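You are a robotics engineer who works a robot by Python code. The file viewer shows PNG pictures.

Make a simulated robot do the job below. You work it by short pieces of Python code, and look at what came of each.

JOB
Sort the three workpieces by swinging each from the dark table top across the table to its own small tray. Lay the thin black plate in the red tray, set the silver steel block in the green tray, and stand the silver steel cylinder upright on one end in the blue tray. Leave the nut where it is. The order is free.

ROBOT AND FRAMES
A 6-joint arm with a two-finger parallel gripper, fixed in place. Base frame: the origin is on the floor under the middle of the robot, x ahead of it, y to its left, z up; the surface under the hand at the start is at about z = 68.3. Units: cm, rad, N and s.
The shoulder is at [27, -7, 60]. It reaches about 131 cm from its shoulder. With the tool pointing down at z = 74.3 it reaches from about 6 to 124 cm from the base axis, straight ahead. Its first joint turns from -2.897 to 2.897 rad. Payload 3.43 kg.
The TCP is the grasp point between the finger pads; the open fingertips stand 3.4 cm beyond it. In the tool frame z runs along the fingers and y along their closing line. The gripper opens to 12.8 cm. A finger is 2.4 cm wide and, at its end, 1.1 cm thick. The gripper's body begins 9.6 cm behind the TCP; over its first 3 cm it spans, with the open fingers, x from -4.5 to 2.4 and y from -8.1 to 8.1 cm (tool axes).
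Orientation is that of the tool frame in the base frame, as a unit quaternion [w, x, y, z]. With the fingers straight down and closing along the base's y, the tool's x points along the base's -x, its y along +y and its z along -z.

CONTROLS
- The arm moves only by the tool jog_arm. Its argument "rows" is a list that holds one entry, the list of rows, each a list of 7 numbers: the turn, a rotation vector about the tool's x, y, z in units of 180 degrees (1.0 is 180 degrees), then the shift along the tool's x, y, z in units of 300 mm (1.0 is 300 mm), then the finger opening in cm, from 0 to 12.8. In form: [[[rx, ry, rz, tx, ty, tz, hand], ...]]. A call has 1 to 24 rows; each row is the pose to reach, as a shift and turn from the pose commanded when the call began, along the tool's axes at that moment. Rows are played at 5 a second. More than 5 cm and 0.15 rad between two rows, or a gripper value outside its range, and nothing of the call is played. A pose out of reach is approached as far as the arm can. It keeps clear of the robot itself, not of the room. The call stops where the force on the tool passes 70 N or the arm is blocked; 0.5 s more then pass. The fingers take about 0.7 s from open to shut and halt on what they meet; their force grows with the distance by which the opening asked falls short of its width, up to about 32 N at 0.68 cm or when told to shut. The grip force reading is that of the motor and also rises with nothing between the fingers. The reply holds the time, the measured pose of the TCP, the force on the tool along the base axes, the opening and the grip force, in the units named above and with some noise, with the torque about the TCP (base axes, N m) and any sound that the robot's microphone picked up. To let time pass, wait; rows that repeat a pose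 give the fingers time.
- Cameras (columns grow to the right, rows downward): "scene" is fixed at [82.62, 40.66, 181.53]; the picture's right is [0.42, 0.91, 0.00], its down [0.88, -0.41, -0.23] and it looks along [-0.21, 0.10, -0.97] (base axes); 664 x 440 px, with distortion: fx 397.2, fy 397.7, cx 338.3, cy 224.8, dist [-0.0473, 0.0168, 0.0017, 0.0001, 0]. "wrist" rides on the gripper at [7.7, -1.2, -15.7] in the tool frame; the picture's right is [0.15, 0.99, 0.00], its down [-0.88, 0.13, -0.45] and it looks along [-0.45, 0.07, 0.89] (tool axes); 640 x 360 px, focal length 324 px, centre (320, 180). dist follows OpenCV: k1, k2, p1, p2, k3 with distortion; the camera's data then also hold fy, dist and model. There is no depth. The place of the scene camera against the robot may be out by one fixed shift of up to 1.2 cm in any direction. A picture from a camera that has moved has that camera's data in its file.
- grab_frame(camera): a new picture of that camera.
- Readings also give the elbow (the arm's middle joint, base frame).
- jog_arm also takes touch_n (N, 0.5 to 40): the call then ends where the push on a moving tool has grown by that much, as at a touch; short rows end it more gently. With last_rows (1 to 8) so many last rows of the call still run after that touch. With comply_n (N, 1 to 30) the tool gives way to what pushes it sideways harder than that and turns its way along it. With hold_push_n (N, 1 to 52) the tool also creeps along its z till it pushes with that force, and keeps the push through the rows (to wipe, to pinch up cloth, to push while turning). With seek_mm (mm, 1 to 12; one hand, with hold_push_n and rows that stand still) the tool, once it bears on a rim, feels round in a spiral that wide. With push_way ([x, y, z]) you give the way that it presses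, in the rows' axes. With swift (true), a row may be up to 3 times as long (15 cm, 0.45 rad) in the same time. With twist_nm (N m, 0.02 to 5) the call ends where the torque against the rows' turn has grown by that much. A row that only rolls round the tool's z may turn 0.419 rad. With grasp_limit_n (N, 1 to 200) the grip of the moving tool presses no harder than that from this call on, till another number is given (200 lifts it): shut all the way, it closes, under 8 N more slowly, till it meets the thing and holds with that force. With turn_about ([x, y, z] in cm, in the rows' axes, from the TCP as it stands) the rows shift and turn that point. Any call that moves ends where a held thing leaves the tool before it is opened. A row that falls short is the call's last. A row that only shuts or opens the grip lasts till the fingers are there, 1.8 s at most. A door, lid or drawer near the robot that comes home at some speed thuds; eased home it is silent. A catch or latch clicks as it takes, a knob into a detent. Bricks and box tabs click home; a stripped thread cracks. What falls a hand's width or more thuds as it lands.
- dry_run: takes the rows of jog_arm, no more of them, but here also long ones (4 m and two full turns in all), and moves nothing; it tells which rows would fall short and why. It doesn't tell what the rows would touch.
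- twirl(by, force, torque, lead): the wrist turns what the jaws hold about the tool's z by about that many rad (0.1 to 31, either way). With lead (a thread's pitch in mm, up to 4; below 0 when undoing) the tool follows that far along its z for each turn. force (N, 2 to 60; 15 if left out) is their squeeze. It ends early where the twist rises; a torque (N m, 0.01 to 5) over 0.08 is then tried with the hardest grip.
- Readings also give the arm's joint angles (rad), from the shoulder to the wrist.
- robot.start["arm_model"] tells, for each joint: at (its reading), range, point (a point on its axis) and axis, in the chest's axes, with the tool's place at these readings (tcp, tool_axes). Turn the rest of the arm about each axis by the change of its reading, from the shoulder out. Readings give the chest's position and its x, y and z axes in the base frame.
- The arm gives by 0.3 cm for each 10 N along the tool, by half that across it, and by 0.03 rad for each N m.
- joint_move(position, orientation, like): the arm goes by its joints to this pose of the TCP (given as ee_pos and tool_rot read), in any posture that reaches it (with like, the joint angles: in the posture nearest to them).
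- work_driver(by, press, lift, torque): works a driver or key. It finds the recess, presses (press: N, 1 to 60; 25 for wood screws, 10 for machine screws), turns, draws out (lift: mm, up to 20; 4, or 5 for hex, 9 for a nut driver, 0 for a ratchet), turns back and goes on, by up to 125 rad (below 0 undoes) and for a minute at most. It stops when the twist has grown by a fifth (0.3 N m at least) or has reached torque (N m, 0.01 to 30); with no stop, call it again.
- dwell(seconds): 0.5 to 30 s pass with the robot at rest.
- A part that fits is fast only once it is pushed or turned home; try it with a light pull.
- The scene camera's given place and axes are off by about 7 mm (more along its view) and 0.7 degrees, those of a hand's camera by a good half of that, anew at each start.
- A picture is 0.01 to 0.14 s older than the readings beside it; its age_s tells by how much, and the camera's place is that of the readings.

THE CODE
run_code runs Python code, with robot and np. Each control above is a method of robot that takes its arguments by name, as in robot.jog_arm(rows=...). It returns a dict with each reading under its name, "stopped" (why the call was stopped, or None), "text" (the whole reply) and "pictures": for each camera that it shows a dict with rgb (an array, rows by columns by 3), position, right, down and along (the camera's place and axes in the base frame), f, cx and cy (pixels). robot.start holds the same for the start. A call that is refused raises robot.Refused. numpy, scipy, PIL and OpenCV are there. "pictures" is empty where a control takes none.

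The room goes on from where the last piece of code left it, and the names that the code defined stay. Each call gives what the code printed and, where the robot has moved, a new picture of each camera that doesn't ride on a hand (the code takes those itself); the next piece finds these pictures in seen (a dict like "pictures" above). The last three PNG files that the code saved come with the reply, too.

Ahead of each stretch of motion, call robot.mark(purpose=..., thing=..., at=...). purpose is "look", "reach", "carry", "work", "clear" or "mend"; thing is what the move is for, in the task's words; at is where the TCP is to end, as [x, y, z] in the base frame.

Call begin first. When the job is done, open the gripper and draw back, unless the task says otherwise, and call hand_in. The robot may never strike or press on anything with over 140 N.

Request:
begin()

```text
The code runs in /workdir/runs/start0.
time: 0.0
ee_pos: [55.38, 43.49, 99.76]
tool_rot: [0.001, 0.0, 1.0, 0.0]
force: [0.8, -0.4, 0.3]
wrist_torque: [-0.04, 0.03, 0.0]
gripper_width: 12.8
finger_force: 0.0
joint angles: [-1.059, 0.089, 0.0, 1.401, -0.002, 1.651, 1.059]
elbow: [31.59, 1.48, 116.64]
chest position: [27.14, 0.06, 59.84]
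chest axes: [[1.0, 0.0004, -0.0014], [-0.0004, 1.0, -0.0005], [0.0014, 0.0005, 1.0]]
at 0 s; pictures: scene
```

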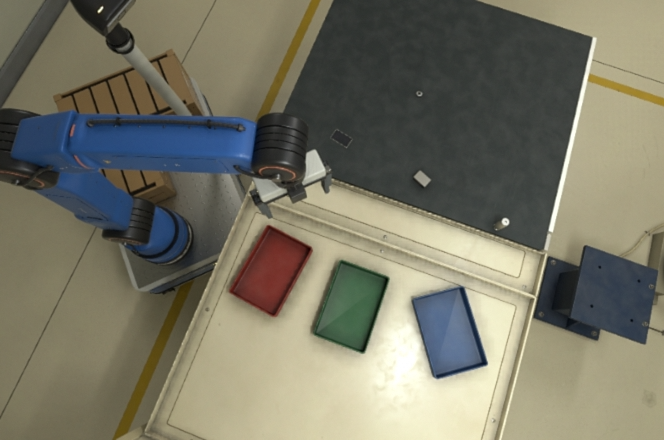

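```python
import cv2, json
from PIL import Image
print(robot.start.keys())
print(robot.start['arm_model'])
print(robot.start['text'])
p=robot.start['pictures']['scene']
print({k:v for k,v in p.items() if k!='rgb'})
w=robot.grab_frame(camera='wrist')
print(w.keys())
pw=w['pictures']['wrist']
print({k:v for k,v in pw.items() if k!='rgb'})
Image.fromarray(pw['rgb']).resize((1280,720),Image.LANCZOS).save('w0.png')
Image.fromarray(p['rgb']).resize((1660,1100),Image.LANCZOS).save('s0.png')
```

```text
dict_keys(['stopped', 'text', 'time', 'ee_pos', 'tool_rot', 'force', 'wrist_torque', 'gripper_width', 'finger_force', 'joint angles', 'elbow', 'chest position', 'chest axes', 'pictures', 'arm_model'])
{'at': [-1.05924, 0.08814, 0.0, 1.4015, -0.00192, 1.65056, 1.05889], 'range': [[-2.86234, 2.86234], [-1.46608, 2.05949], [0.0, 0.0], [0.03491, 2.56563], [-2.86234, 2.86234], [-2.00713, 2.00713], [-3.00197, 3.00197]], 'point': [[-0.06, -7.02, -16.35], [-0.08, -7.03, 0.15], [0.63, -5.72, 17.26], [4.5, 1.24, 56.79], [11.92, 14.48, 62.54], [28.1, 43.29, 65.26], [28.12, 43.3, 58.26]], 'axis': [[0.0014, 0.0005, -1.0], [-0.872, 0.4895, -0.0009], [0.0, 0.0, 0.0], [-0.872, 0.4895, -0.0009], [0.4877, 0.8691, 0.0821], [-0.8719, 0.4896, -0.0029], [0.0037, 0.0006, -1.0]], 'slides': [False, False, False, False, False, False, False], 'tcp': [28.19, 43.31, 40.16], 'tool_axes': [[-1.0, -0.0003, -0.0037], [-0.0003, 1.0, 0.0006], [0.0037, 0.0006, -1.0]]}
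time: 0.0
ee_pos: [55.38, 43.49, 99.76]
tool_rot: [0.001, 0.0, 1.0, 0.0]
force: [0.8, -0.4, 0.3]
wrist_torque: [-0.04, 0.03, 0.0]
gripper_width: 12.8
finger_force: 0.0
joint angles: [-1.059, 0.089, 0.0, 1.401, -0.002, 1.651, 1.059]
elbow: [31.59, 1.48, 116.64]
chest position: [27.14, 0.06, 59.84]
chest axes: [[1.0, 0.0004, -0.0014], [-0.0004, 1.0, -0.0005], [0.0014, 0.0005, 1.0]]
{'position': array([ 82.62,  40.66, 181.53]), 'right': array([0.4223, 0.9065, 0.    ]), 'down': array([ 0.8817, -0.4107, -0.2321]), 'along': array([-0.2104,  0.098 , -0.9727]), 'f': 397.2, 'cx': 338.3, 'cy': 224.8, 'fy': 397.7, 'dist': array([-0.0473,  0.0168,  0.0017,  0.0001,  0.    ]), 'model': 'radial', 'age_s': 0.092}
dict_keys(['stopped', 'text', 'taken', 'pictures'])
{'position': array([ 47.74,  42.26, 115.49]), 'right': array([-1.453e-01,  9.894e-01, -8.000e-04]), 'down': array([0.8795, 0.1296, 0.4578]), 'along': array([ 0.4531,  0.0658, -0.889 ]), 'f': 323.8, 'cx': 320.0, 'cy': 180.0, 'age_s': 0.044}
at 0 s; pictures: w0.png, s0.png
```

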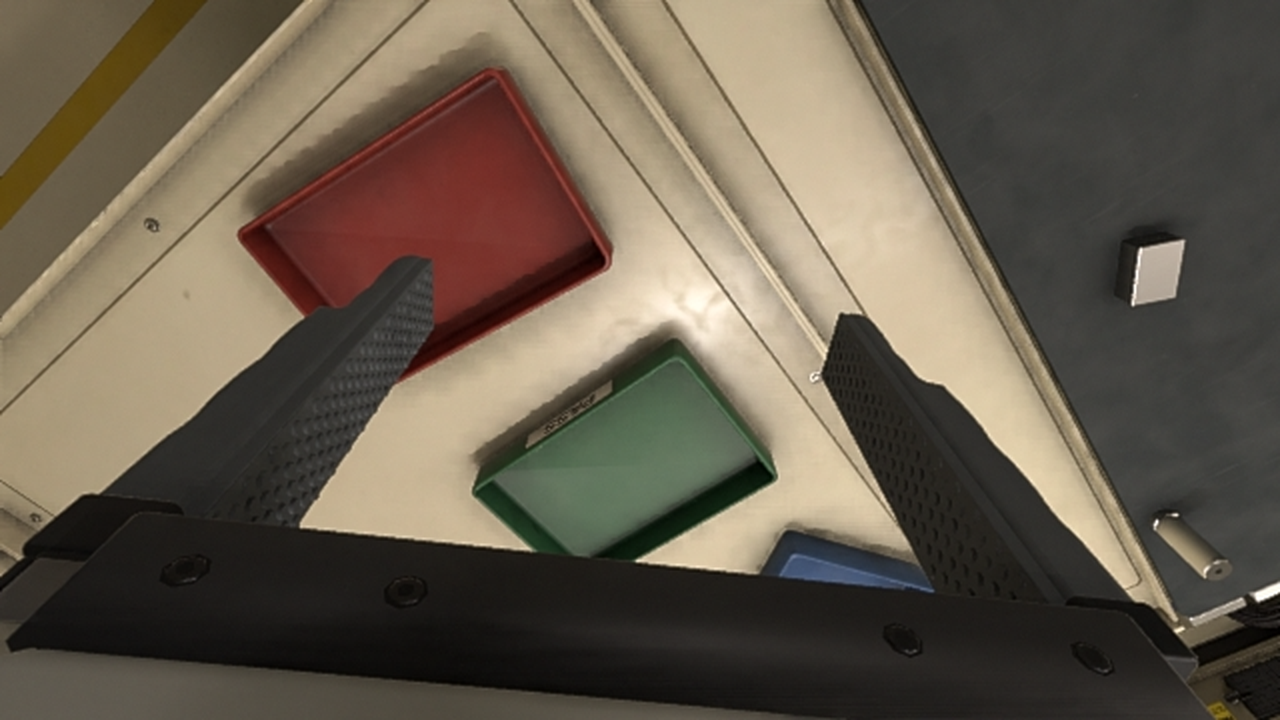

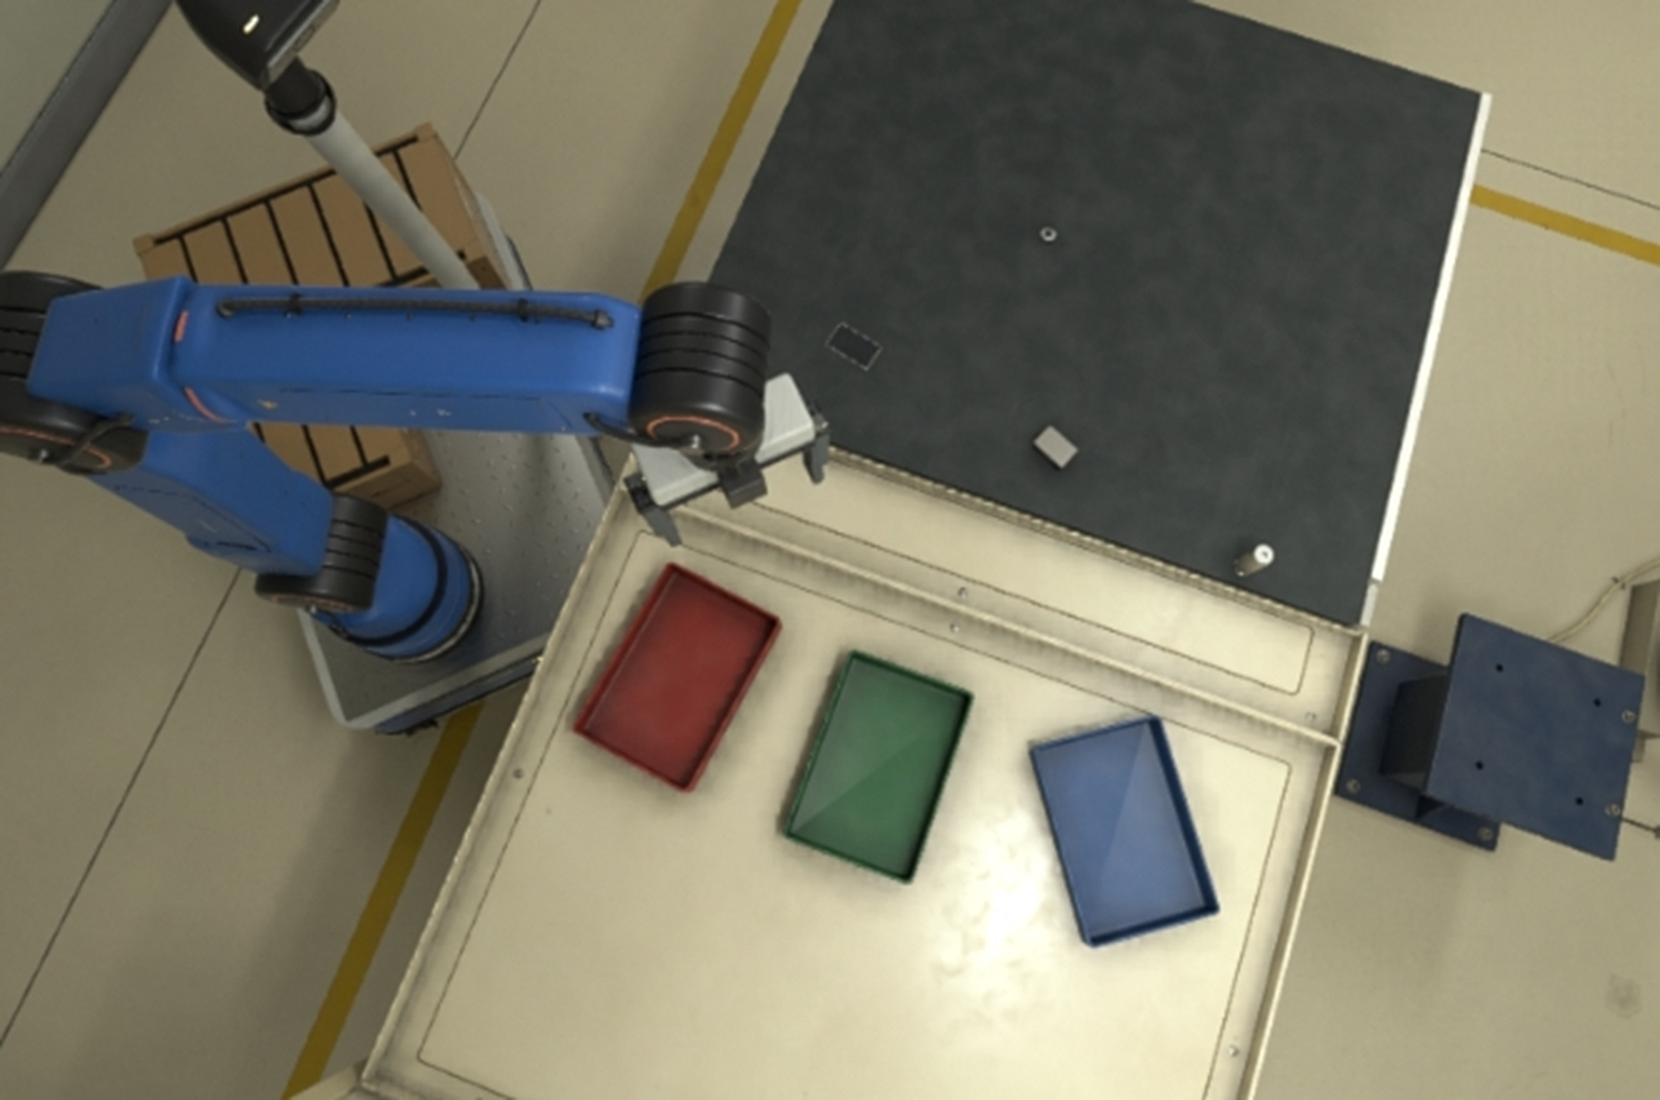

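```python
S0=p; W0=pw
def crop(pic,x0,y0,x1,y1,s,name=None,gain=1.0):
    im=Image.fromarray(np.clip(pic['rgb'].astype(float)*gain,0,255).astype(np.uint8)).crop((x0,y0,x1,y1)).resize(((x1-x0)*s,(y1-y0)*s),Image.BICUBIC)
    if name: im.save(name)
    return im
def ray(pic,u,v):
    K=np.array([[pic['f'],0,pic['cx']],[0,pic.get('fy',pic['f']),pic['cy']],[0,0,1]])
    d=pic.get('dist',np.zeros(5))
    xy=cv2.undistortPoints(np.array([[[u,v]]],float),K,np.array(d,float))[0,0]
    r=xy[0]*np.array(pic['right'])+xy[1]*np.array(pic['down'])+np.array(pic['along'])
    return np.array(pic['position'],float),r/np.linalg.norm(r)
def onz(pic,u,v,z):
    o,r=ray(pic,u,v); return o+r*(z-o[2])/r[2]
def proj(pic,P):
    P=np.atleast_2d(P)-np.array(pic['position'])
    R=np.array([pic['right'],pic['down'],pic['along']])
    K=np.array([[pic['f'],0,pic['cx']],[0,pic.get('fy',pic['f']),pic['cy']],[0,0,1]])
    return cv2.projectPoints((P@R.T).astype(float),np.zeros(3),np.zeros(3),K,np.array(pic.get('dist',np.zeros(5)),float))[0][:,0]
def tri(obs):
    A=np.zeros((3,3));b=np.zeros(3);rs=[]
    for pic,u,v in obs:
        o,r=ray(pic,u,v);M=np.eye(3)-np.outer(r,r);A+=M;b+=M@o;rs.append((o,M))
    P=np.linalg.solve(A,b)
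    return P,[round(float(np.linalg.norm(M@(P-o))),2) for o,M in rs]
crop(S0,310,70,550,260,6,'a.png',1.3)
crop(W0,520,90,640,320,6,'b.png',1.3)
crop(S0,210,200,510,400,5,'c.png')
```

```text
at 0 s; pictures: a.png, b.png, c.png
```

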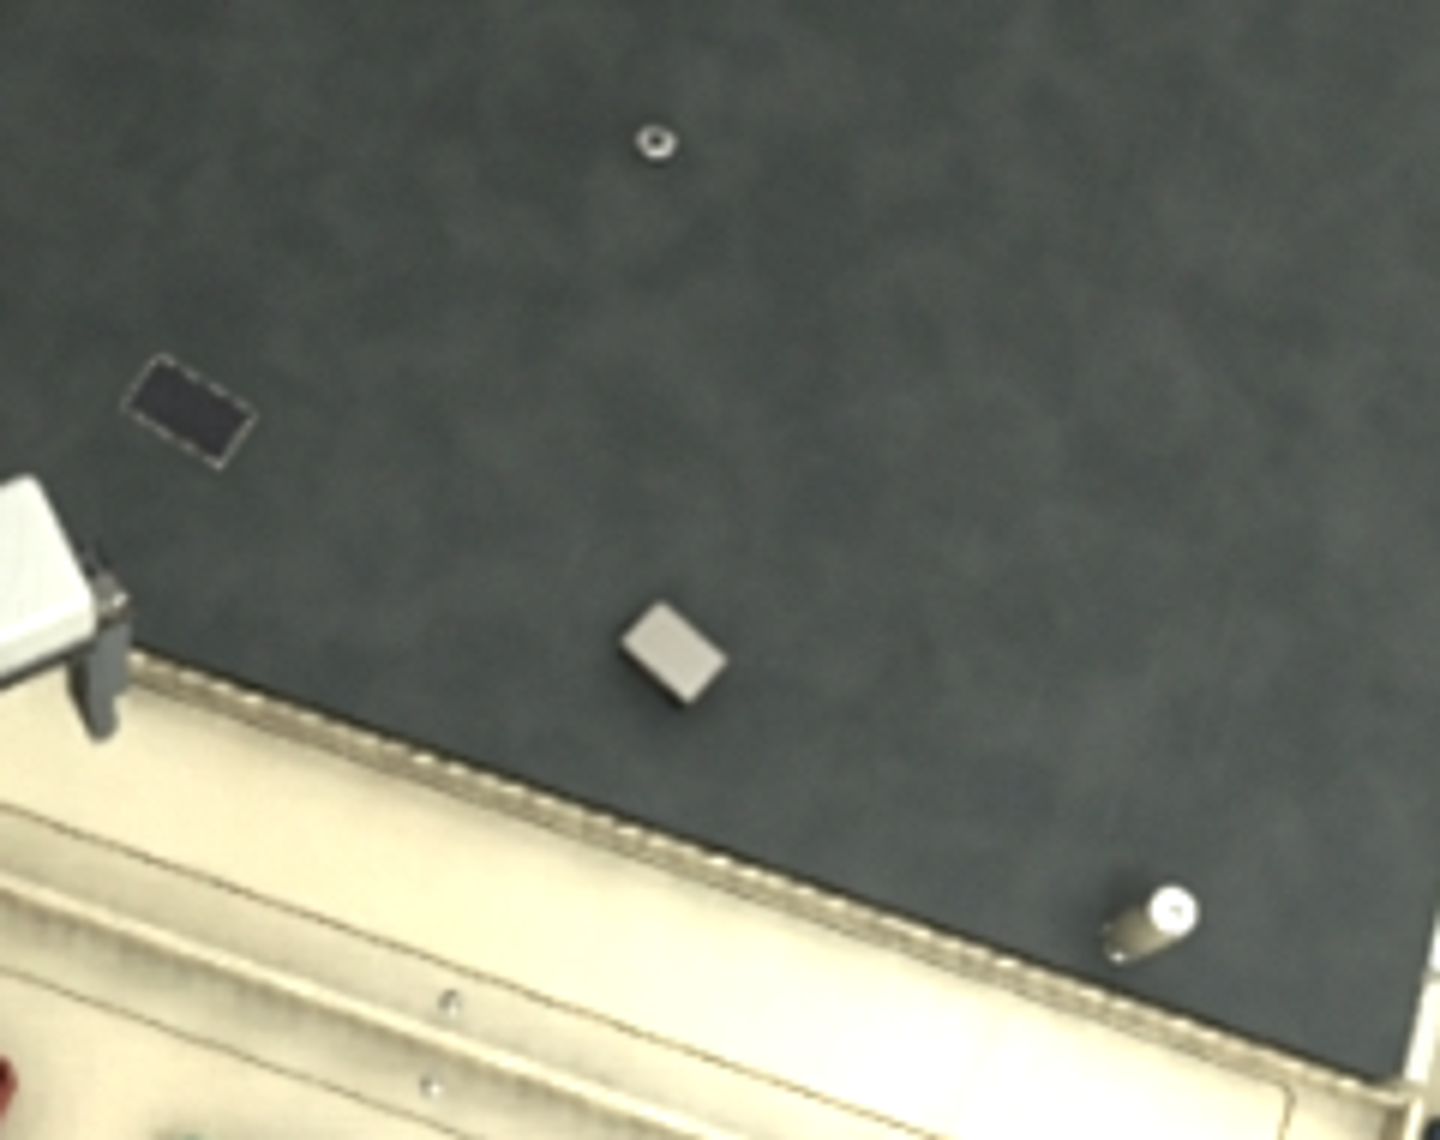

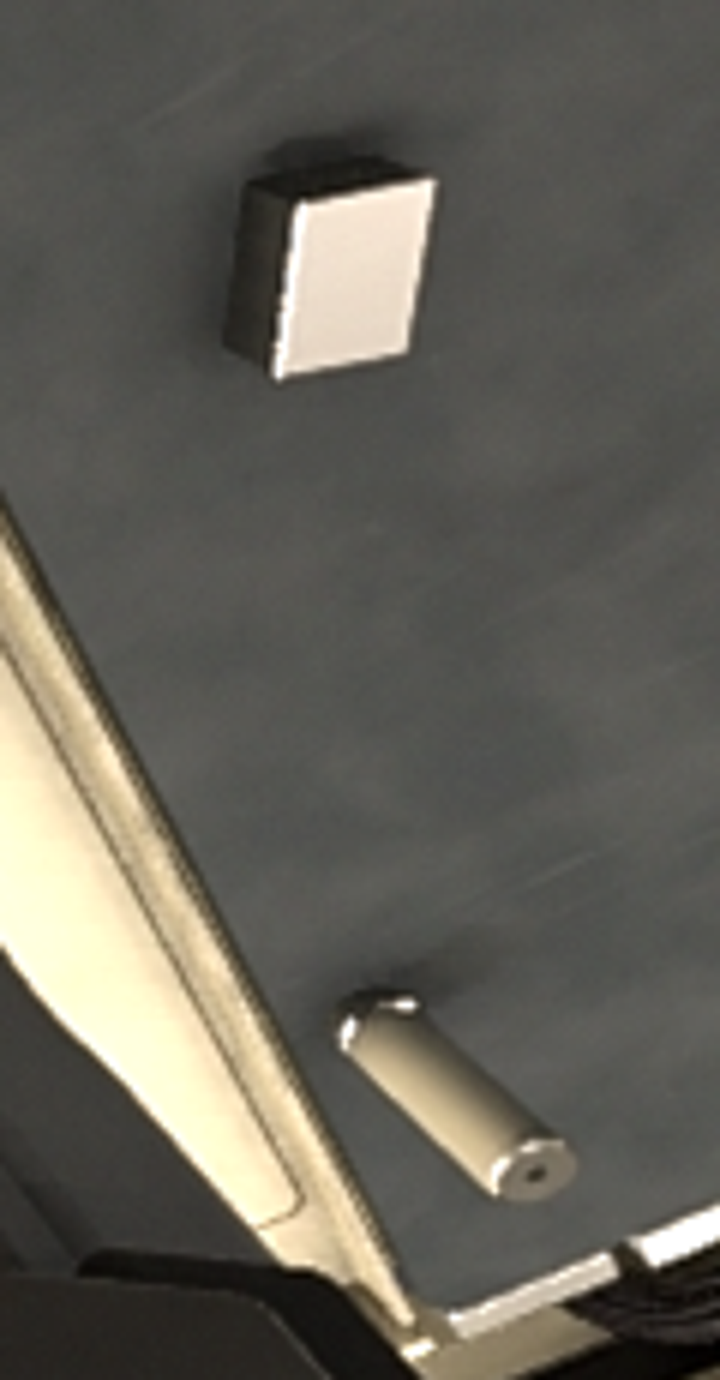

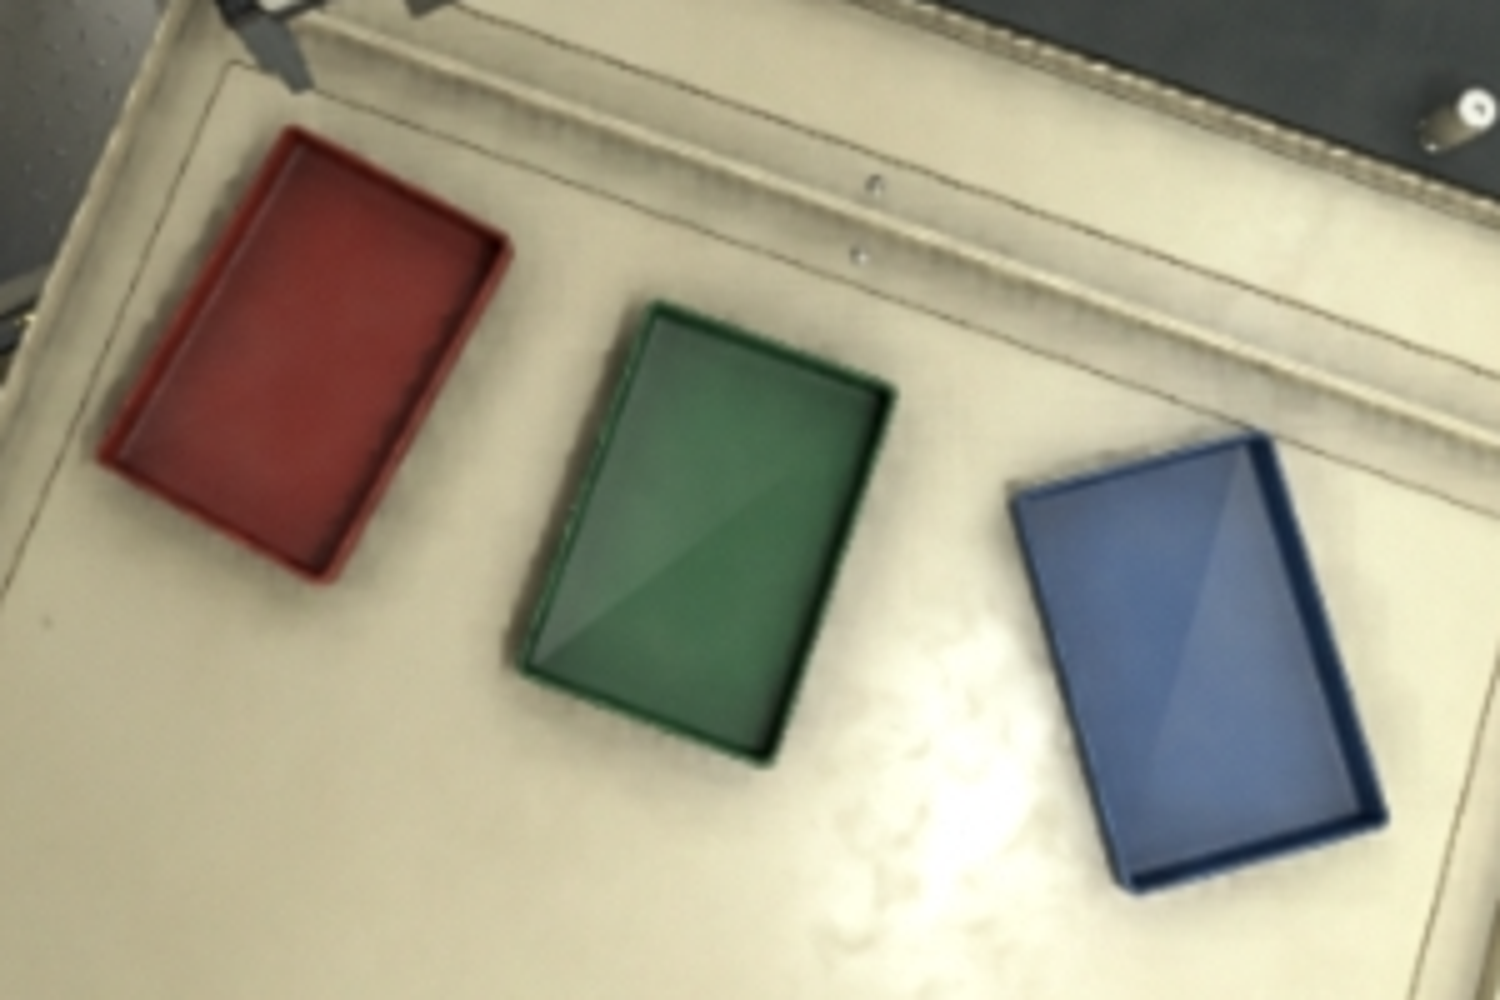

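```python
np.set_printoptions(precision=2,suppress=True)
A=lambda X,Y:(S0,310+X/6,70+Y/6)
B=lambda X,Y:(W0,520+X/6,90+Y/6)
C=lambda X,Y:(S0,210+X/5,200+Y/5)
Wb=lambda X,Y:(W0,X/2,Y/2)
print('cyl top',tri([A(1174,909),B(535,1170)]))
print('cyl bot',tri([A(1125,942),B(378,1025)]))
for n,a,b in [('b1',(620,643),(298,203)),('b2',(661,600),(437,179)),('b3',(728,659),(408,350)),('b4',(688,703),(275,379))]:
    print(n,tri([A(*a),B(*b)]))
for n,a,b in [('r1',(291,124),(500,68)),('r2',(516,243),(613,262)),('r3',(97,458),(238,235)),('g1',(653,299),(677,339)),('g2',(898,388),(777,477)),('g3',(518,668),(472,490)),('bl1',(1010,492),(785,531)),('screw',(860,255),(815,377))]:
    print(n,tri([C(*a),Wb(*b)]))
print('screw2',tri([(S0,518/2.5,773/2.5),Wb(152,225)]))
print('speck',tri([(S0,549/2.5,810/2.5),Wb(186,295)]))
for z in (68.3,70,72):
    print(z,[onz(*A(*a),z) for a in [(161,354),(258,414),(220,469),(121,405)]], onz(*A(656,142),z))
```

```text
cyl top (array([78.53, 92.53, 77.96]), [0.06, 0.06])
cyl bot (array([78.65, 92.47, 72.29]), [0.02, 0.02])
b1 (array([55.77, 76.93, 73.92]), [0.09, 0.09])
b2 (array([54.75, 79.66, 74.02]), [0.17, 0.17])
b3 (array([58.67, 81.28, 73.81]), [0.13, 0.13])
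b4 (array([59.8 , 78.49, 73.89]), [0.08, 0.08])
r1 (array([51.03, 34.03, 73.38]), [0.3, 0.3])
r2 (array([62.29, 42.46, 72.72]), [0.02, 0.02])
r3 (array([63.73, 17.28, 73.37]), [0.26, 0.26])
g1 (array([68.14, 48.08, 71.19]), [0.03, 0.03])
g2 (array([78.44, 58.04, 72.9 ]), [0.01, 0.01])
g3 (array([83.17, 33.36, 73.17]), [0.14, 0.14])
bl1 (array([86.13, 61.35, 70.28]), [0.17, 0.17])
screw (array([70.64, 59.97, 69.49]), [0.06, 0.06])
screw2 (array([65.11,  9.24, 70.  ]), [0.36, 0.36])
speck (array([70.22, 10.95, 70.24]), [0.29, 0.29])
68.3 [array([30.09, 64.62, 68.3 ]), array([35.29, 67.73, 68.3 ]), array([37.24, 64.64, 68.3 ]), array([31.84, 61.53, 68.3 ])] [29.91 93.89 68.3 ]
70 [array([30.88, 64.26, 70.  ]), array([36.  , 67.33, 70.  ]), array([37.92, 64.28, 70.  ]), array([32.6 , 61.21, 70.  ])] [30.7  93.09 70.  ]
72 [array([31.81, 63.84, 72.  ]), array([36.84, 66.85, 72.  ]), array([38.72, 63.86, 72.  ]), array([33.5 , 60.85, 72.  ])] [31.64 92.15 72.  ]
at 0 s; pictures: none, as the robot has not moved
```

```python
from scipy.spatial.transform import Rotation as Rot, Slerp
from scipy.interpolate import CubicSpline, PchipInterpolator
last=robot.start
def pose(r=None):
    r=r or last
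    q=r['tool_rot']; return np.array(r['ee_pos'],float),Rot.from_quat([q[1],q[2],q[3],q[0]])
def ori(yaw_deg,tilt_deg=0):
    # yaw: heading of tool -x (0 = base +x); tilt: fingers lean out toward that heading
    a=np.radians(yaw_deg);t=np.radians(tilt_deg)
    r=np.array([np.cos(a),np.sin(a),0]);k=np.array([0,0,1.])
    z=r*np.sin(t)-k*np.cos(t); x=-r*np.cos(t)-k*np.sin(t); y=np.cross(z,x)
    return Rot.from_matrix(np.array([x,y,z]).T)
def mkrows(poses,base=None):
    p0,R0=base or pose()
    return [[*map(float,(R0.inv()*R).as_rotvec()/np.pi),*map(float,R0.inv().apply(np.array(P)-p0)/30),float(g)] for P,R,g in poses]
def bez(ctrl,n=400):
    from scipy.interpolate import BSpline
    ctrl=np.array(ctrl,float);m=len(ctrl);k=min(3,m-1)
    t=np.r_[np.zeros(k),np.linspace(0,1,m-k+1),np.ones(k)]
    return BSpline(t,ctrl,k)(np.linspace(0,1,n))
def sm(x): x=np.clip(x,0,1); return x*x*(3-2*x)
def path(ctrl,R1,g0,g1,n=None,rot=(0,1),grip=(0,1),vmax=4.3,ramp=0.25,base=None):
    p0,R0=base or pose()
    c=bez([p0]+list(ctrl)); s=np.r_[0,np.cumsum(np.linalg.norm(np.diff(c,axis=0),axis=1))]; L=s[-1]
    sl=Slerp([0,1],Rot.concatenate([R0,R1]))
    for N in ([n] if n else range(3,25)):
        tt=np.linspace(0,1,2001); v=sm(tt/ramp)*sm((1-tt)/ramp)+0.08; u=np.cumsum(v);u=(u-u[0])/(u[-1]-u[0])
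        f=np.interp(np.arange(1,N+1)/N,tt,u)
        P=np.array([np.interp(f*L,s,c[:,i]) for i in range(3)]).T
        fr=np.clip((f-rot[0])/(rot[1]-rot[0]),0,1); 
        if rot!=(0,1): fr=0.5*fr+0.5*sm(fr)
        Rs=sl(fr); G=g0+(g1-g0)*np.clip((f-grip[0])/(grip[1]-grip[0]),0,1)
        dp=np.linalg.norm(np.diff(np.vstack([p0,P]),axis=0),axis=1).max()
        RR=Rot.concatenate([R0,Rs]); dr=(RR[:-1].inv()*RR[1:]).magnitude().max()
        if dp<=vmax and dr<=0.135: break
    return [(P[i],Rs[i],G[i]) for i in range(N)],(N,round(dp,2),round(dr,3))
def go(poses,base=None,**kw):
    global last
    last=robot.jog_arm(rows=[mkrows(poses,base)],**kw)
    print(last['text']); return last
def wrist():
    return robot.grab_frame(camera='wrist')['pictures']['wrist']
def show(pic,name,s=2,gain=1.0):
    h,w=pic['rgb'].shape[:2]; crop(pic,0,0,w,h,s,name,gain)
tgt=[35.0,64.4,83.5]
ps,info=path([[44,55,98],[35.5,64,92],tgt],ori(31.5),12.8,6.5)
print(info)
d=robot.dry_run(rows=[mkrows(ps)]); print(d['text'])
robot.mark(purpose='reach',thing='thin black plate',at=tgt)
go(ps)
W1=wrist(); show(W1,'w1.png',2,1.4)
print({k:v for k,v in W1.items() if k!='rgb'})
```

```text
(11, np.float64(4.22), np.float64(0.065))
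every row is in reach
time: 3.8
ee_pos: [34.91, 64.08, 83.72]
tool_rot: [-0.001, -0.275, 0.961, 0.0]
force: [0.0, 0.3, 0.5]
wrist_torque: [-0.01, -0.01, -0.01]
gripper_width: 6.51
finger_force: 0.2
joint angles: [-1.461, 0.328, 0.0, 1.412, 0.0, 1.401, 0.906]
elbow: [29.51, 15.5, 112.75]
joints allow a turn about the tool's z of: [2.094, -3.84]
chest position: [27.13, 0.1, 59.85]
chest axes: [[1.0, 0.0, -0.0012], [0.0, 1.0, -0.0013], [0.0012, 0.0013, 1.0]]
{'position': array([29.07, 59.17, 99.34]), 'right': array([-0.64,  0.76,  0.  ]), 'down': array([0.68, 0.57, 0.46]), 'along': array([ 0.35,  0.29, -0.89]), 'f': 323.8, 'cx': 320.0, 'cy': 180.0, 'age_s': 0.024}
at 4 s; pictures: scene, w1.png
```

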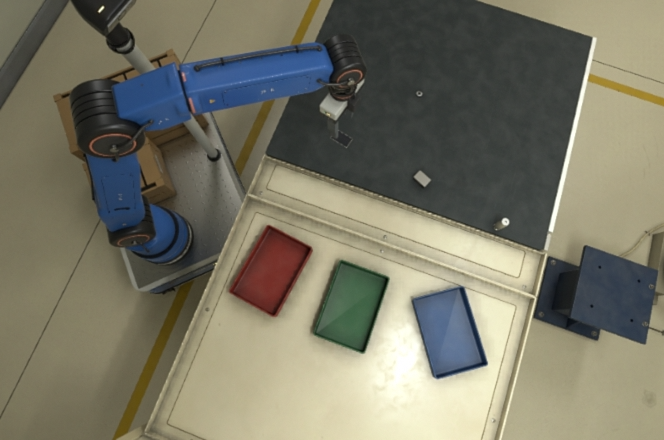

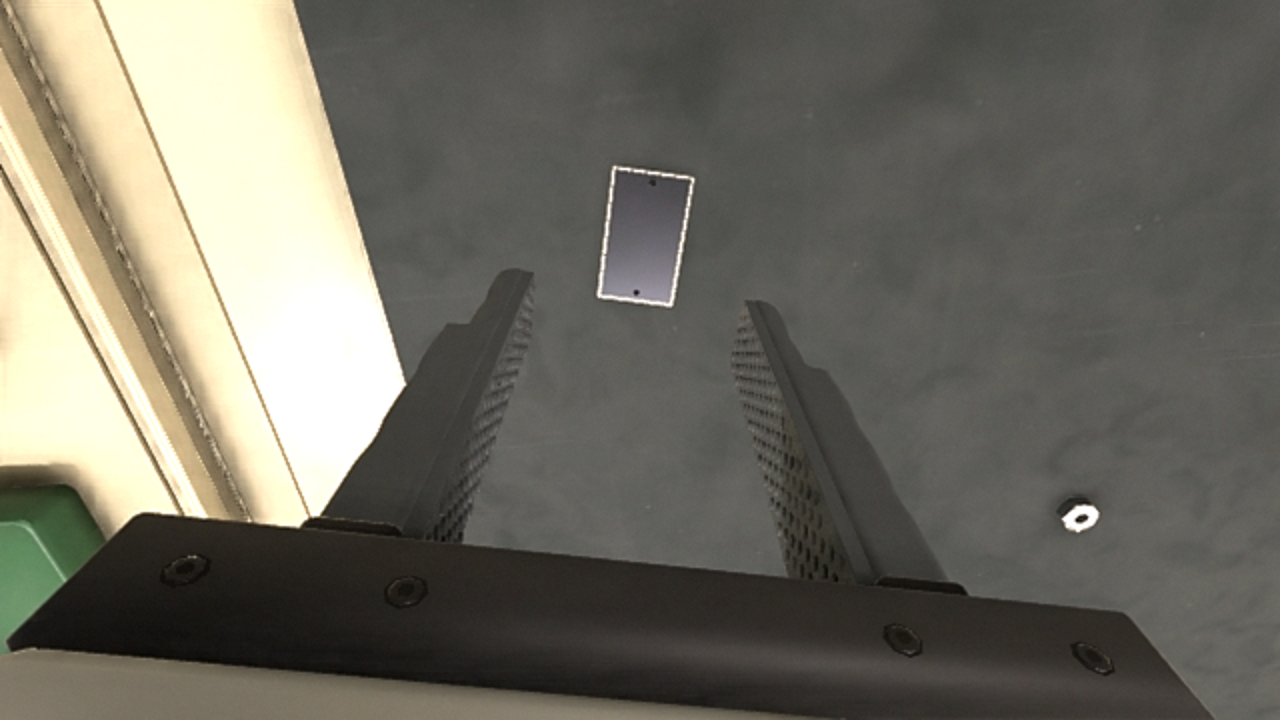

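```python
crop(W1,280,70,370,170,10,'a.png',1.4)
S1=seen['scene']
W1b=lambda X,Y:(W1,X/2,Y/2)
cs=[(161,354),(258,414),(220,469),(121,405)]
cw=[(694,177),(673,307),(598,297),(613,166)]
for a,b in zip(cs,cw): print(tri([A(*a),W1b(*b)]))
print('nut',tri([A(656,142),W1b(1080,517)]))
for z in (70,71,72,73):
    P=np.array([onz(*W1b(*b),z) for b in cw]); 
    print(z,P.mean(0),[round(np.linalg.norm(P[i]-P[(i+1)%4]),2) for i in range(4)],np.degrees(np.arctan2(*(P[1]-P[0]+P[2]-P[3])[[1,0]])),np.degrees(np.arctan2(*(P[0]-P[3]+P[1]-P[2])[[1,0]])))
# finger tips
p0,R0=pose()
for sy in (-1,1):
    for x in (-1.2,0,1.2):
        print(sy,x,proj(W1,p0+R0.apply([x,sy*3.25,3.4]))*2)
crop(W1,230,110,410,200,7,'b.png',2)
```

```text
(array([31.79, 64.14, 72.  ]), [0.3, 0.3])
(array([36.74, 67.25, 71.96]), [0.38, 0.38])
(array([38.59, 64.34, 71.75]), [0.42, 0.42])
(array([33.55, 61.22, 72.03]), [0.38, 0.38])
nut (array([31.74, 92.03, 72.42]), [0.1, 0.1])
70 [35.62 65.   70.  ] [np.float64(6.29), np.float64(3.69), np.float64(6.25), np.float64(3.62)] 32.615764027122374 122.22718802302096
71 [35.4 64.8 71. ] [np.float64(6.07), np.float64(3.56), np.float64(6.03), np.float64(3.5)] 32.61576402712238 122.22718802302089
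72 [35.17 64.6  72.  ] [np.float64(5.86), np.float64(3.44), np.float64(5.82), np.float64(3.38)] 32.61576402712237 122.22718802302096
73 [34.95 64.4  73.  ] [np.float64(5.64), np.float64(3.31), np.float64(5.61), np.float64(3.25)] 32.61576402712231 122.22718802302091
-1 -1.2 [[533.3  321.16]]
-1 0 [[535.89 286.23]]
-1 1.2 [[538.63 249.38]]
1 -1.2 [[732.35 347.03]]
1 0 [[740.14 313.51]]
1 1.2 [[748.35 278.17]]
at 4 s; pictures: a.png, b.png
```

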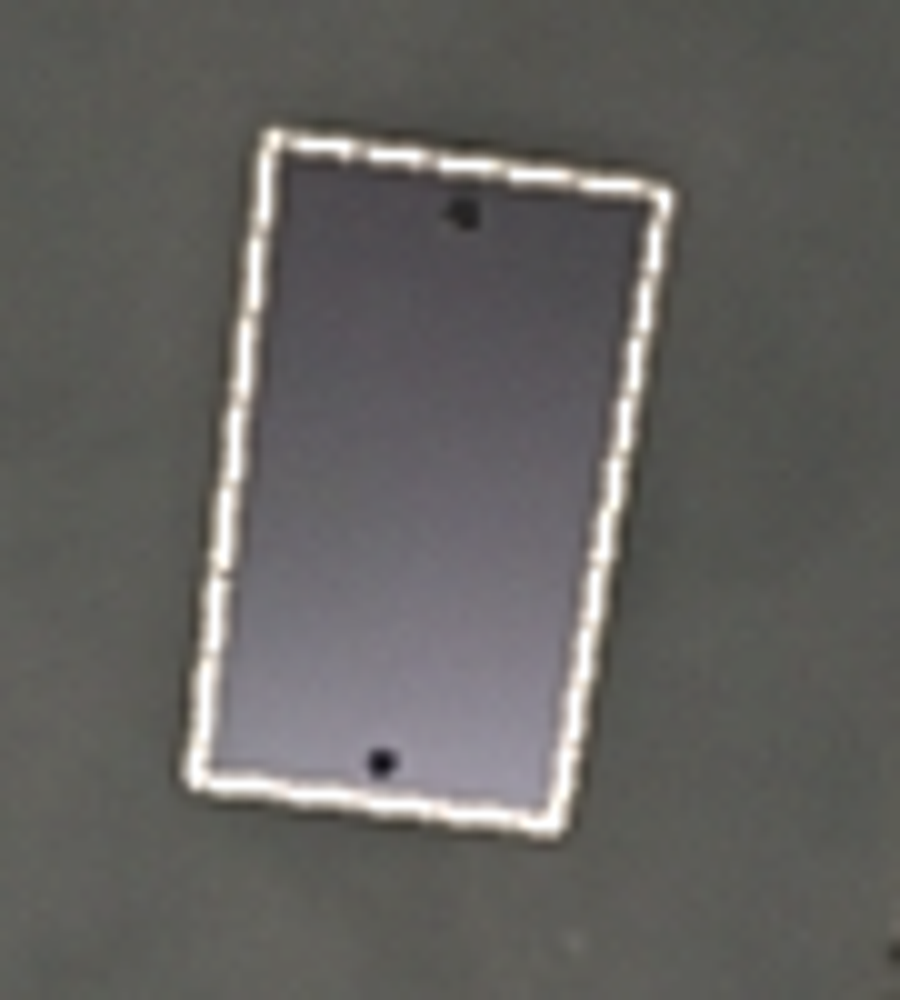

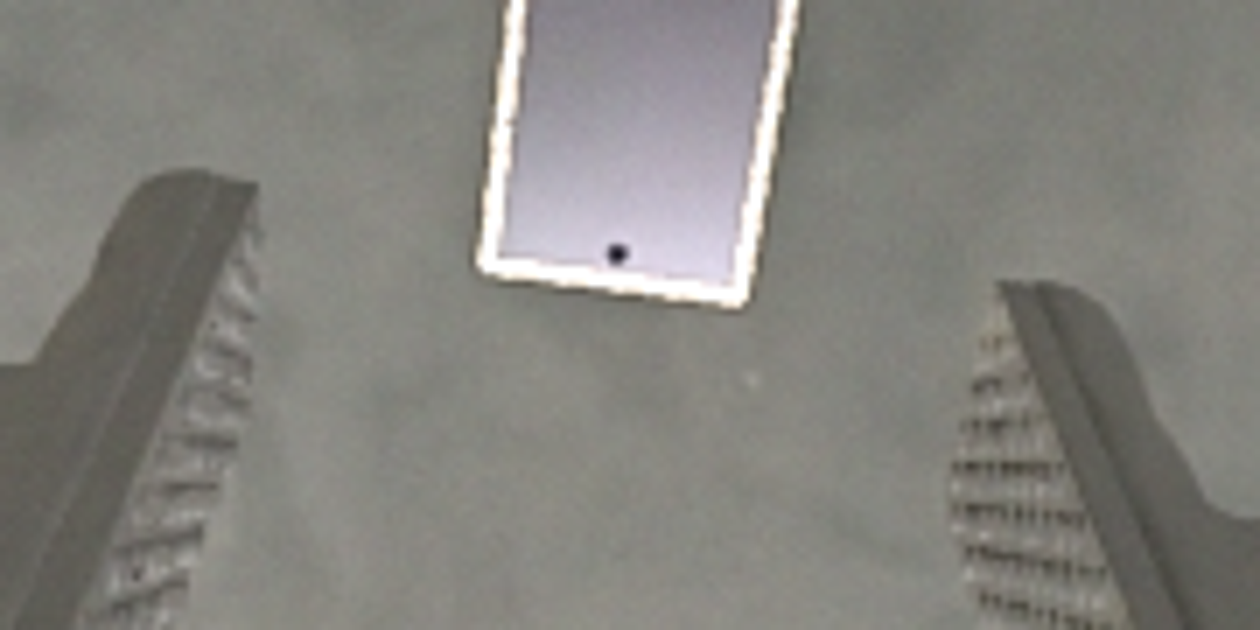

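```python
tgt=[35.2,64.6,77.0]
ps,info=path([[35.2,64.6,80.5],tgt],ori(32.4),6.5,5.6,n=5)
print(info)
robot.mark(purpose='reach',thing='thin black plate',at=[35.2,64.6,75.2])
go(ps)
W2=wrist(); show(W2,'w1.png',2,1.4)
crop(W2,260,80,390,210,8,'a.png',1.4)
```

```text
(5, np.float64(1.76), np.float64(0.002))
time: 5.4
ee_pos: [35.23, 64.74, 77.08]
tool_rot: [0.0, -0.275, 0.961, 0.001]
force: [-0.5, 0.6, -0.2]
wrist_torque: [-0.02, 0.03, 0.0]
gripper_width: 5.65
finger_force: 0.1
joint angles: [-1.457, 0.353, 0.0, 1.51, 0.0, 1.276, 0.902]
elbow: [29.78, 16.76, 112.35]
joints allow a turn about the tool's z of: [2.094, -3.84]
chest position: [27.13, 0.11, 59.85]
chest axes: [[1.0, 0.0, -0.0012], [0.0, 1.0, -0.0014], [0.0012, 0.0014, 1.0]]
at 6 s; pictures: scene, w1.png, a.png
```

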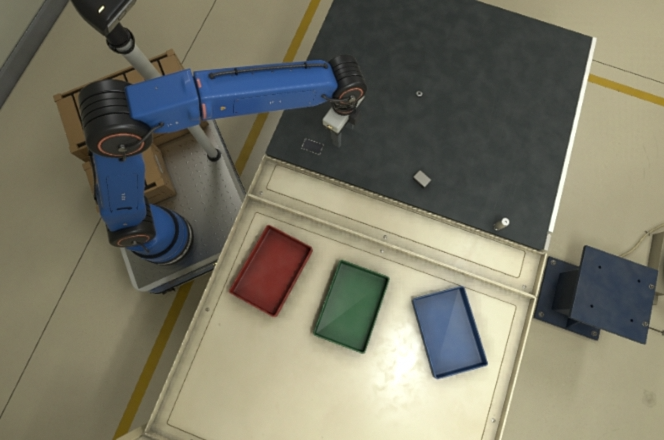

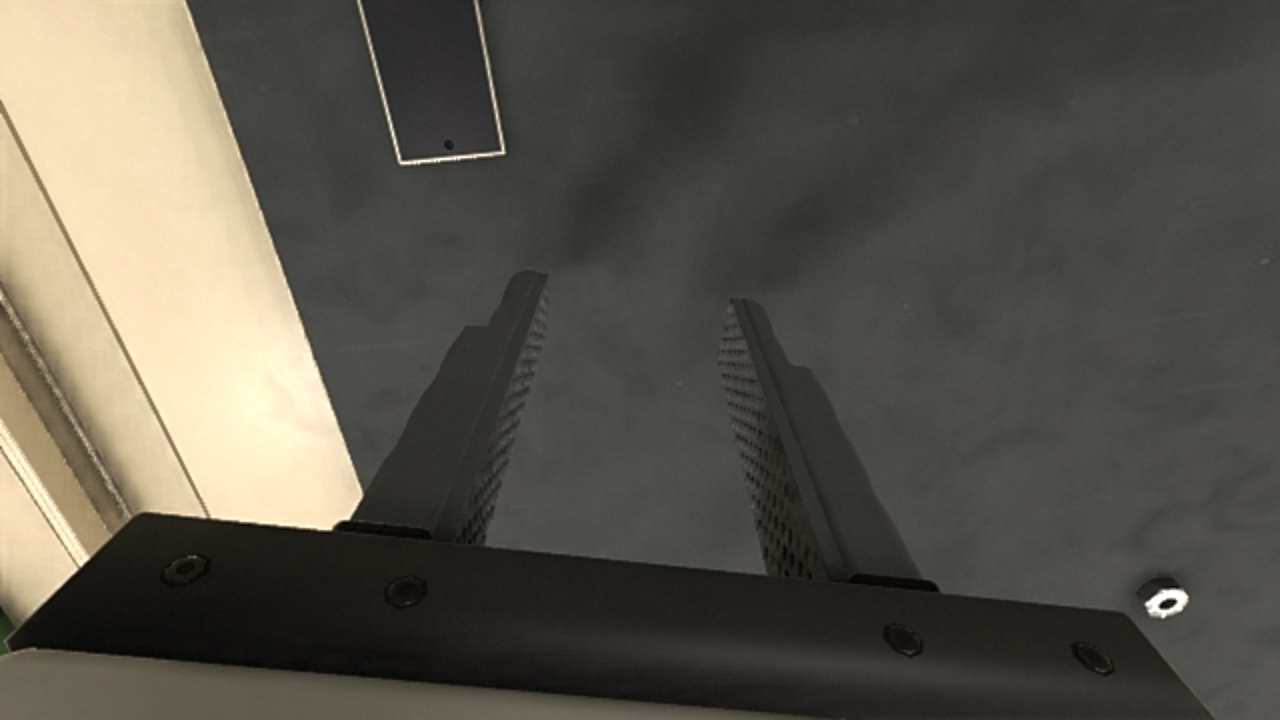

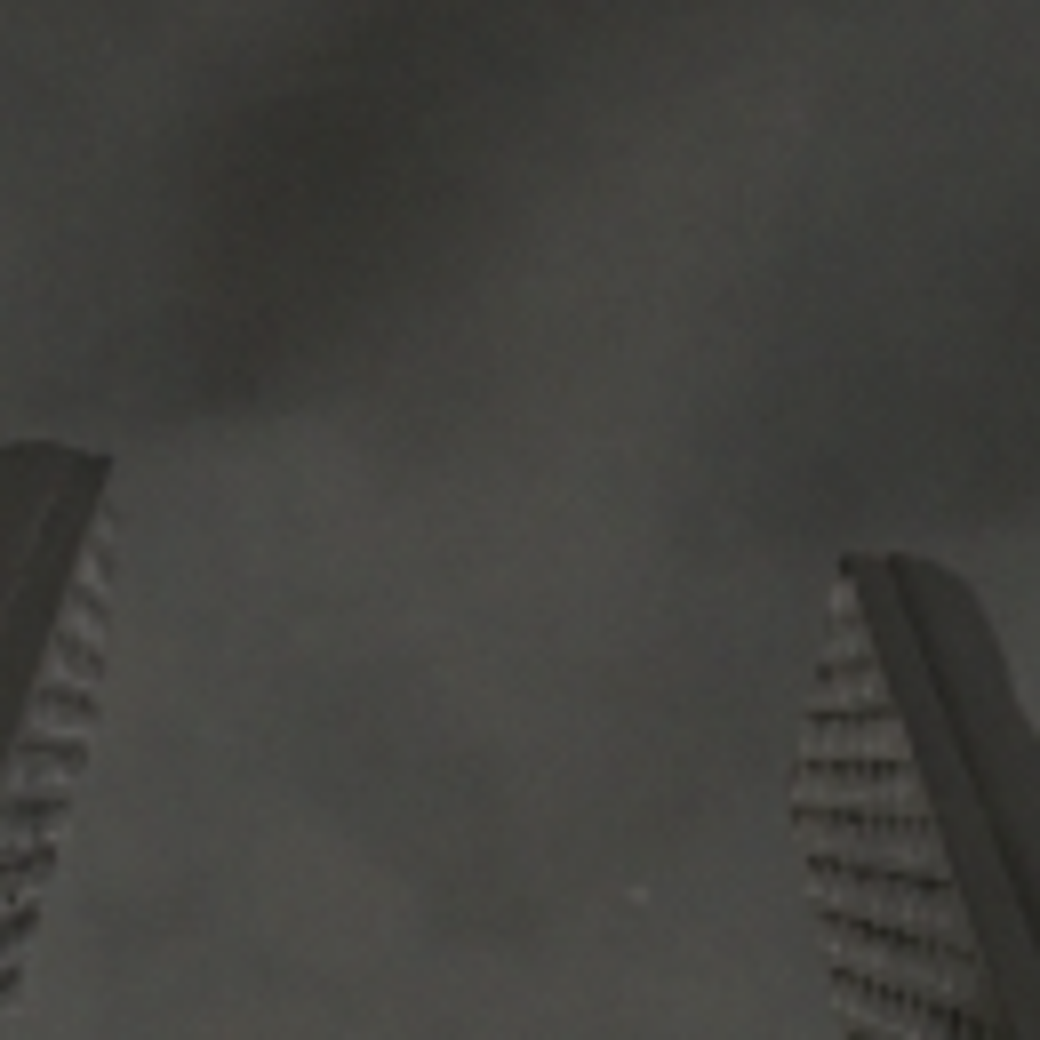

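```python
S2=seen['scene']
S2b=robot.grab_frame(camera='scene')['pictures']['scene']
W2b=wrist()
crop(S2b,280,115,360,175,14,'a.png',1.8)
crop(W2b,160,0,280,100,10,'b.png',1.5)
print(np.abs(W2b['rgb'].astype(float)-W2['rgb'])[0:100,160:280].mean(), np.abs(W2b['rgb'].astype(float)-W2['rgb'])[0:100,400:520].mean())
W2c=lambda X,Y:(W2,X/2,Y/2)
print('nut',tri([W1b(1080,517),W2c(1167,603)]))
for a,b in [((675,328),(679,383)),((809,116),(855,120)),((857,265),(905,279)),((1137,228),(1264,261))]:
    print('speck',tri([W1b(*a),W2c(*b)]))
```

```text
6.00375 5.801
nut (array([31.73, 92.95, 71.75]), [0.02, 0.02])
speck (array([37.74, 68.69, 71.09]), [0.01, 0.01])
speck (array([27.03, 66.55, 71.19]), [0.01, 0.01])
speck (array([29.82, 75.76, 64.88]), [0.47, 0.47])
speck (array([20.74, 81.44, 70.74]), [0.03, 0.03])
at 6 s; pictures: a.png, b.png
```

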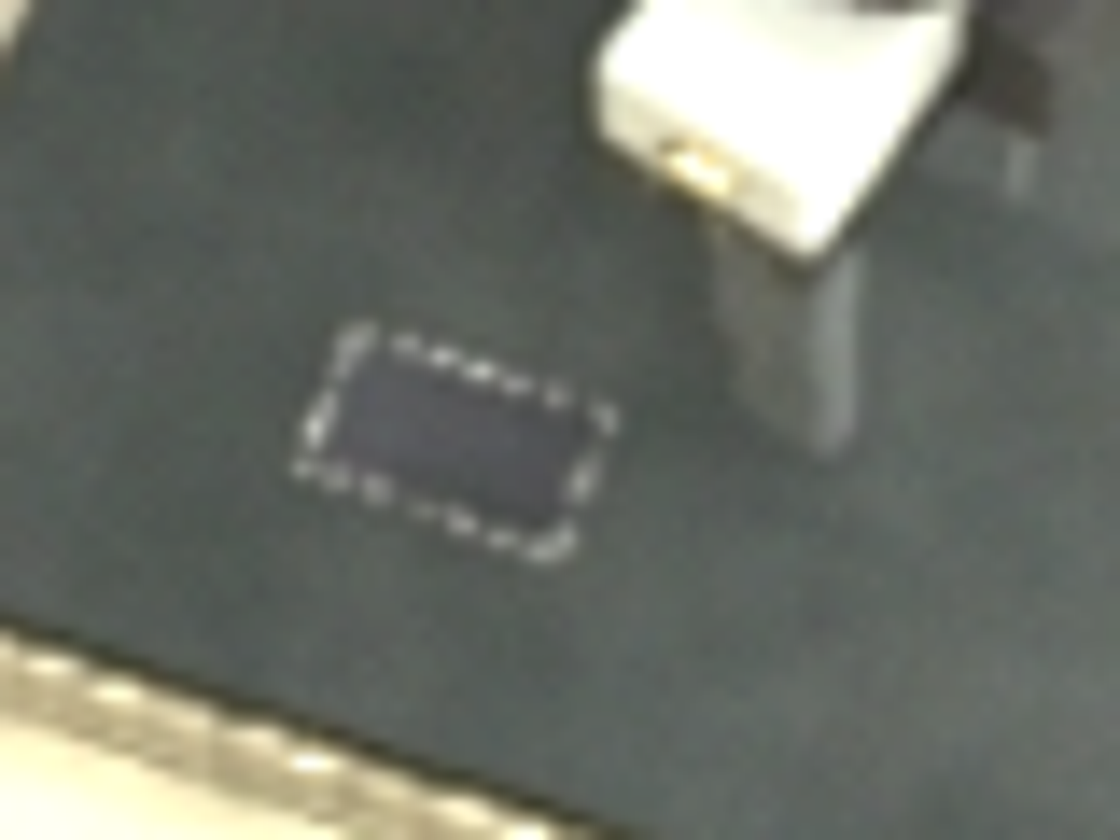

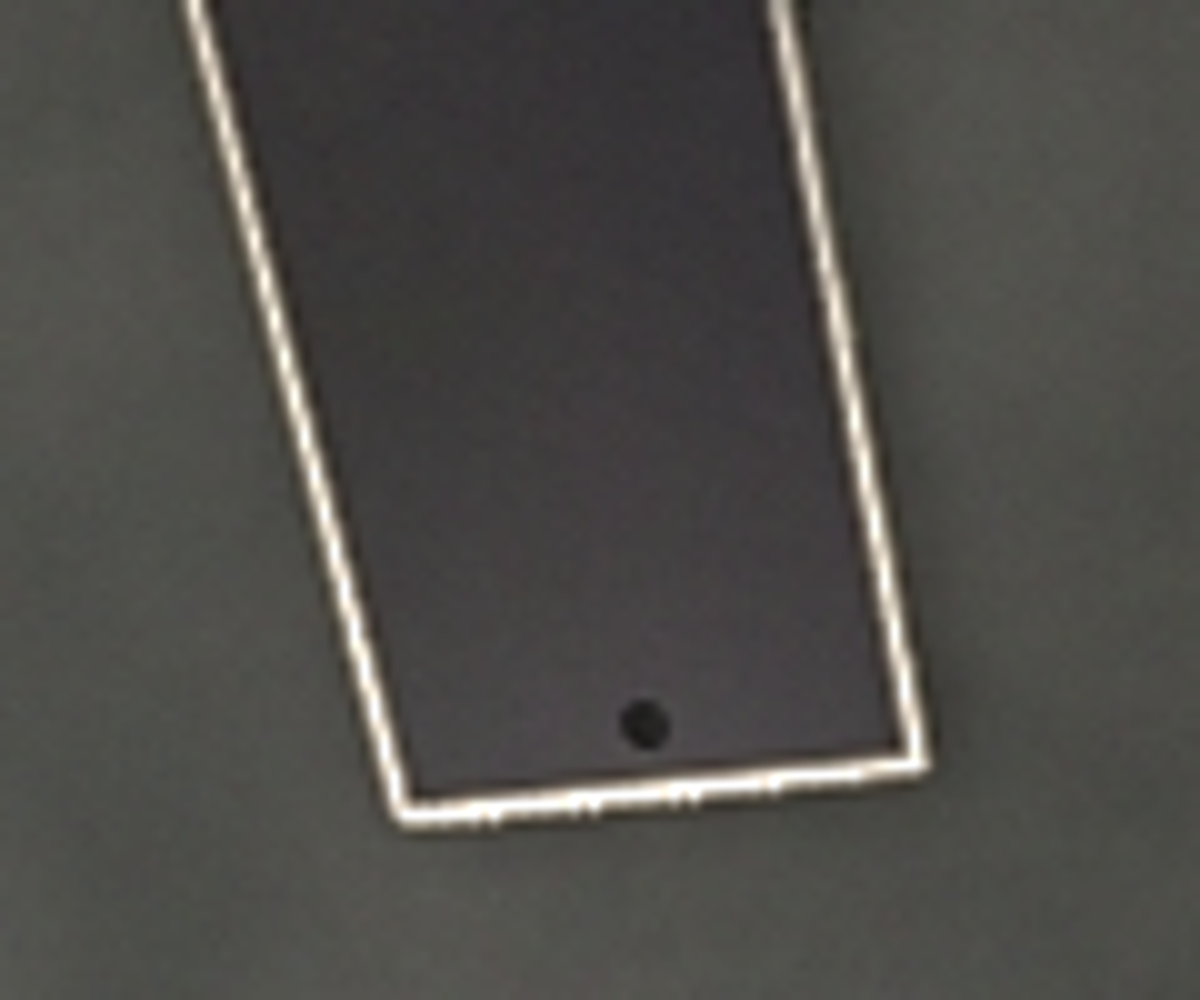

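```python
D=lambda X,Y:(W2b,160+X/10,Y/10)
E=lambda X,Y:(S2b,280+X/14,115+Y/14)
for z in (71.2,71.5,71.8):
    a=onz(*D(398,826),z);b=onz(*D(930,768),z);a0=onz(*D(187,0),z);b0=onz(*D(788,0),z)
    dl=(a-a0)/np.linalg.norm(a-a0)+(b-b0)/np.linalg.norm(b-b0);dl/=np.linalg.norm(dl)
    print(z,a,b,np.linalg.norm(a-b),np.degrees(np.arctan2(dl[1],dl[0])),np.degrees(np.arctan2(*(b-a)[[1,0]])),(a+b)/2-dl*5.95/2)
Q=np.array([onz(*E(*c),71.5) for c in [(355,320),(622,410),(560,568),(290,470)]]);print(Q,Q.mean(0))
Q0=np.array([onz(*A(*c),71.5) for c in cs]);print(Q0.mean(0), np.array([onz(*W1b(*b),71.5) for b in cw]).mean(0))
```

```text
71.2 [37.52 56.29 71.2 ] [34.99 58.72 71.2 ] 3.5127925809478984 45.659032211916525 136.18517957667714 [34.17 55.38 71.2 ]
71.5 [37.41 56.34 71.5 ] [34.91 58.74 71.5 ] 3.4640939777000077 45.65903221191655 136.18517957667711 [34.08 55.41 71.5 ]
71.8 [37.3  56.39 71.8 ] [34.83 58.75 71.8 ] 3.4153953744521224 45.659032211916525 136.18517957667714 [33.99 55.44 71.8 ]
[[30.21 54.11 71.5 ]
 [34.57 58.45 71.5 ]
 [37.32 55.75 71.5 ]
 [32.82 51.44 71.5 ]] [33.73 54.94 71.5 ]
[35.   63.95 71.5 ] [35.28 64.7  71.5 ]
at 6 s; pictures: none, as the robot has not moved
```

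```python
tgt=[34.05,55.5,76.0]
ps,info=path([[34.7,60.5,78.0],[34.05,55.5,78.0],tgt],ori(45.9),5.6,5.6,n=7)
print(info)
robot.mark(purpose='mend',thing='thin black plate',at=tgt)
go(ps)
W3=wrist(); show(W3,'w1.png',2,1.4)
crop(W3,250,70,390,210,7,'a.png',1.4)
```

```text
(7, np.float64(1.87), np.float64(0.045))
time: 7.5
ee_pos: [33.99, 55.42, 75.87]
tool_rot: [0.001, -0.39, 0.921, 0.0]
force: [0.4, -0.3, -0.5]
wrist_torque: [-0.02, 0.02, 0.01]
gripper_width: 5.65
finger_force: 0.2
joint angles: [-1.459, 0.201, 0.0, 1.752, 0.0, 1.187, 0.656]
elbow: [28.76, 8.94, 115.15]
joints allow a turn about the tool's z of: [2.269, -3.665]
chest position: [27.13, 0.08, 59.85]
chest axes: [[1.0, 0.0, -0.0012], [0.0, 1.0, -0.001], [0.0012, 0.001, 1.0]]
at 8 s; pictures: scene, w1.png, a.png
```

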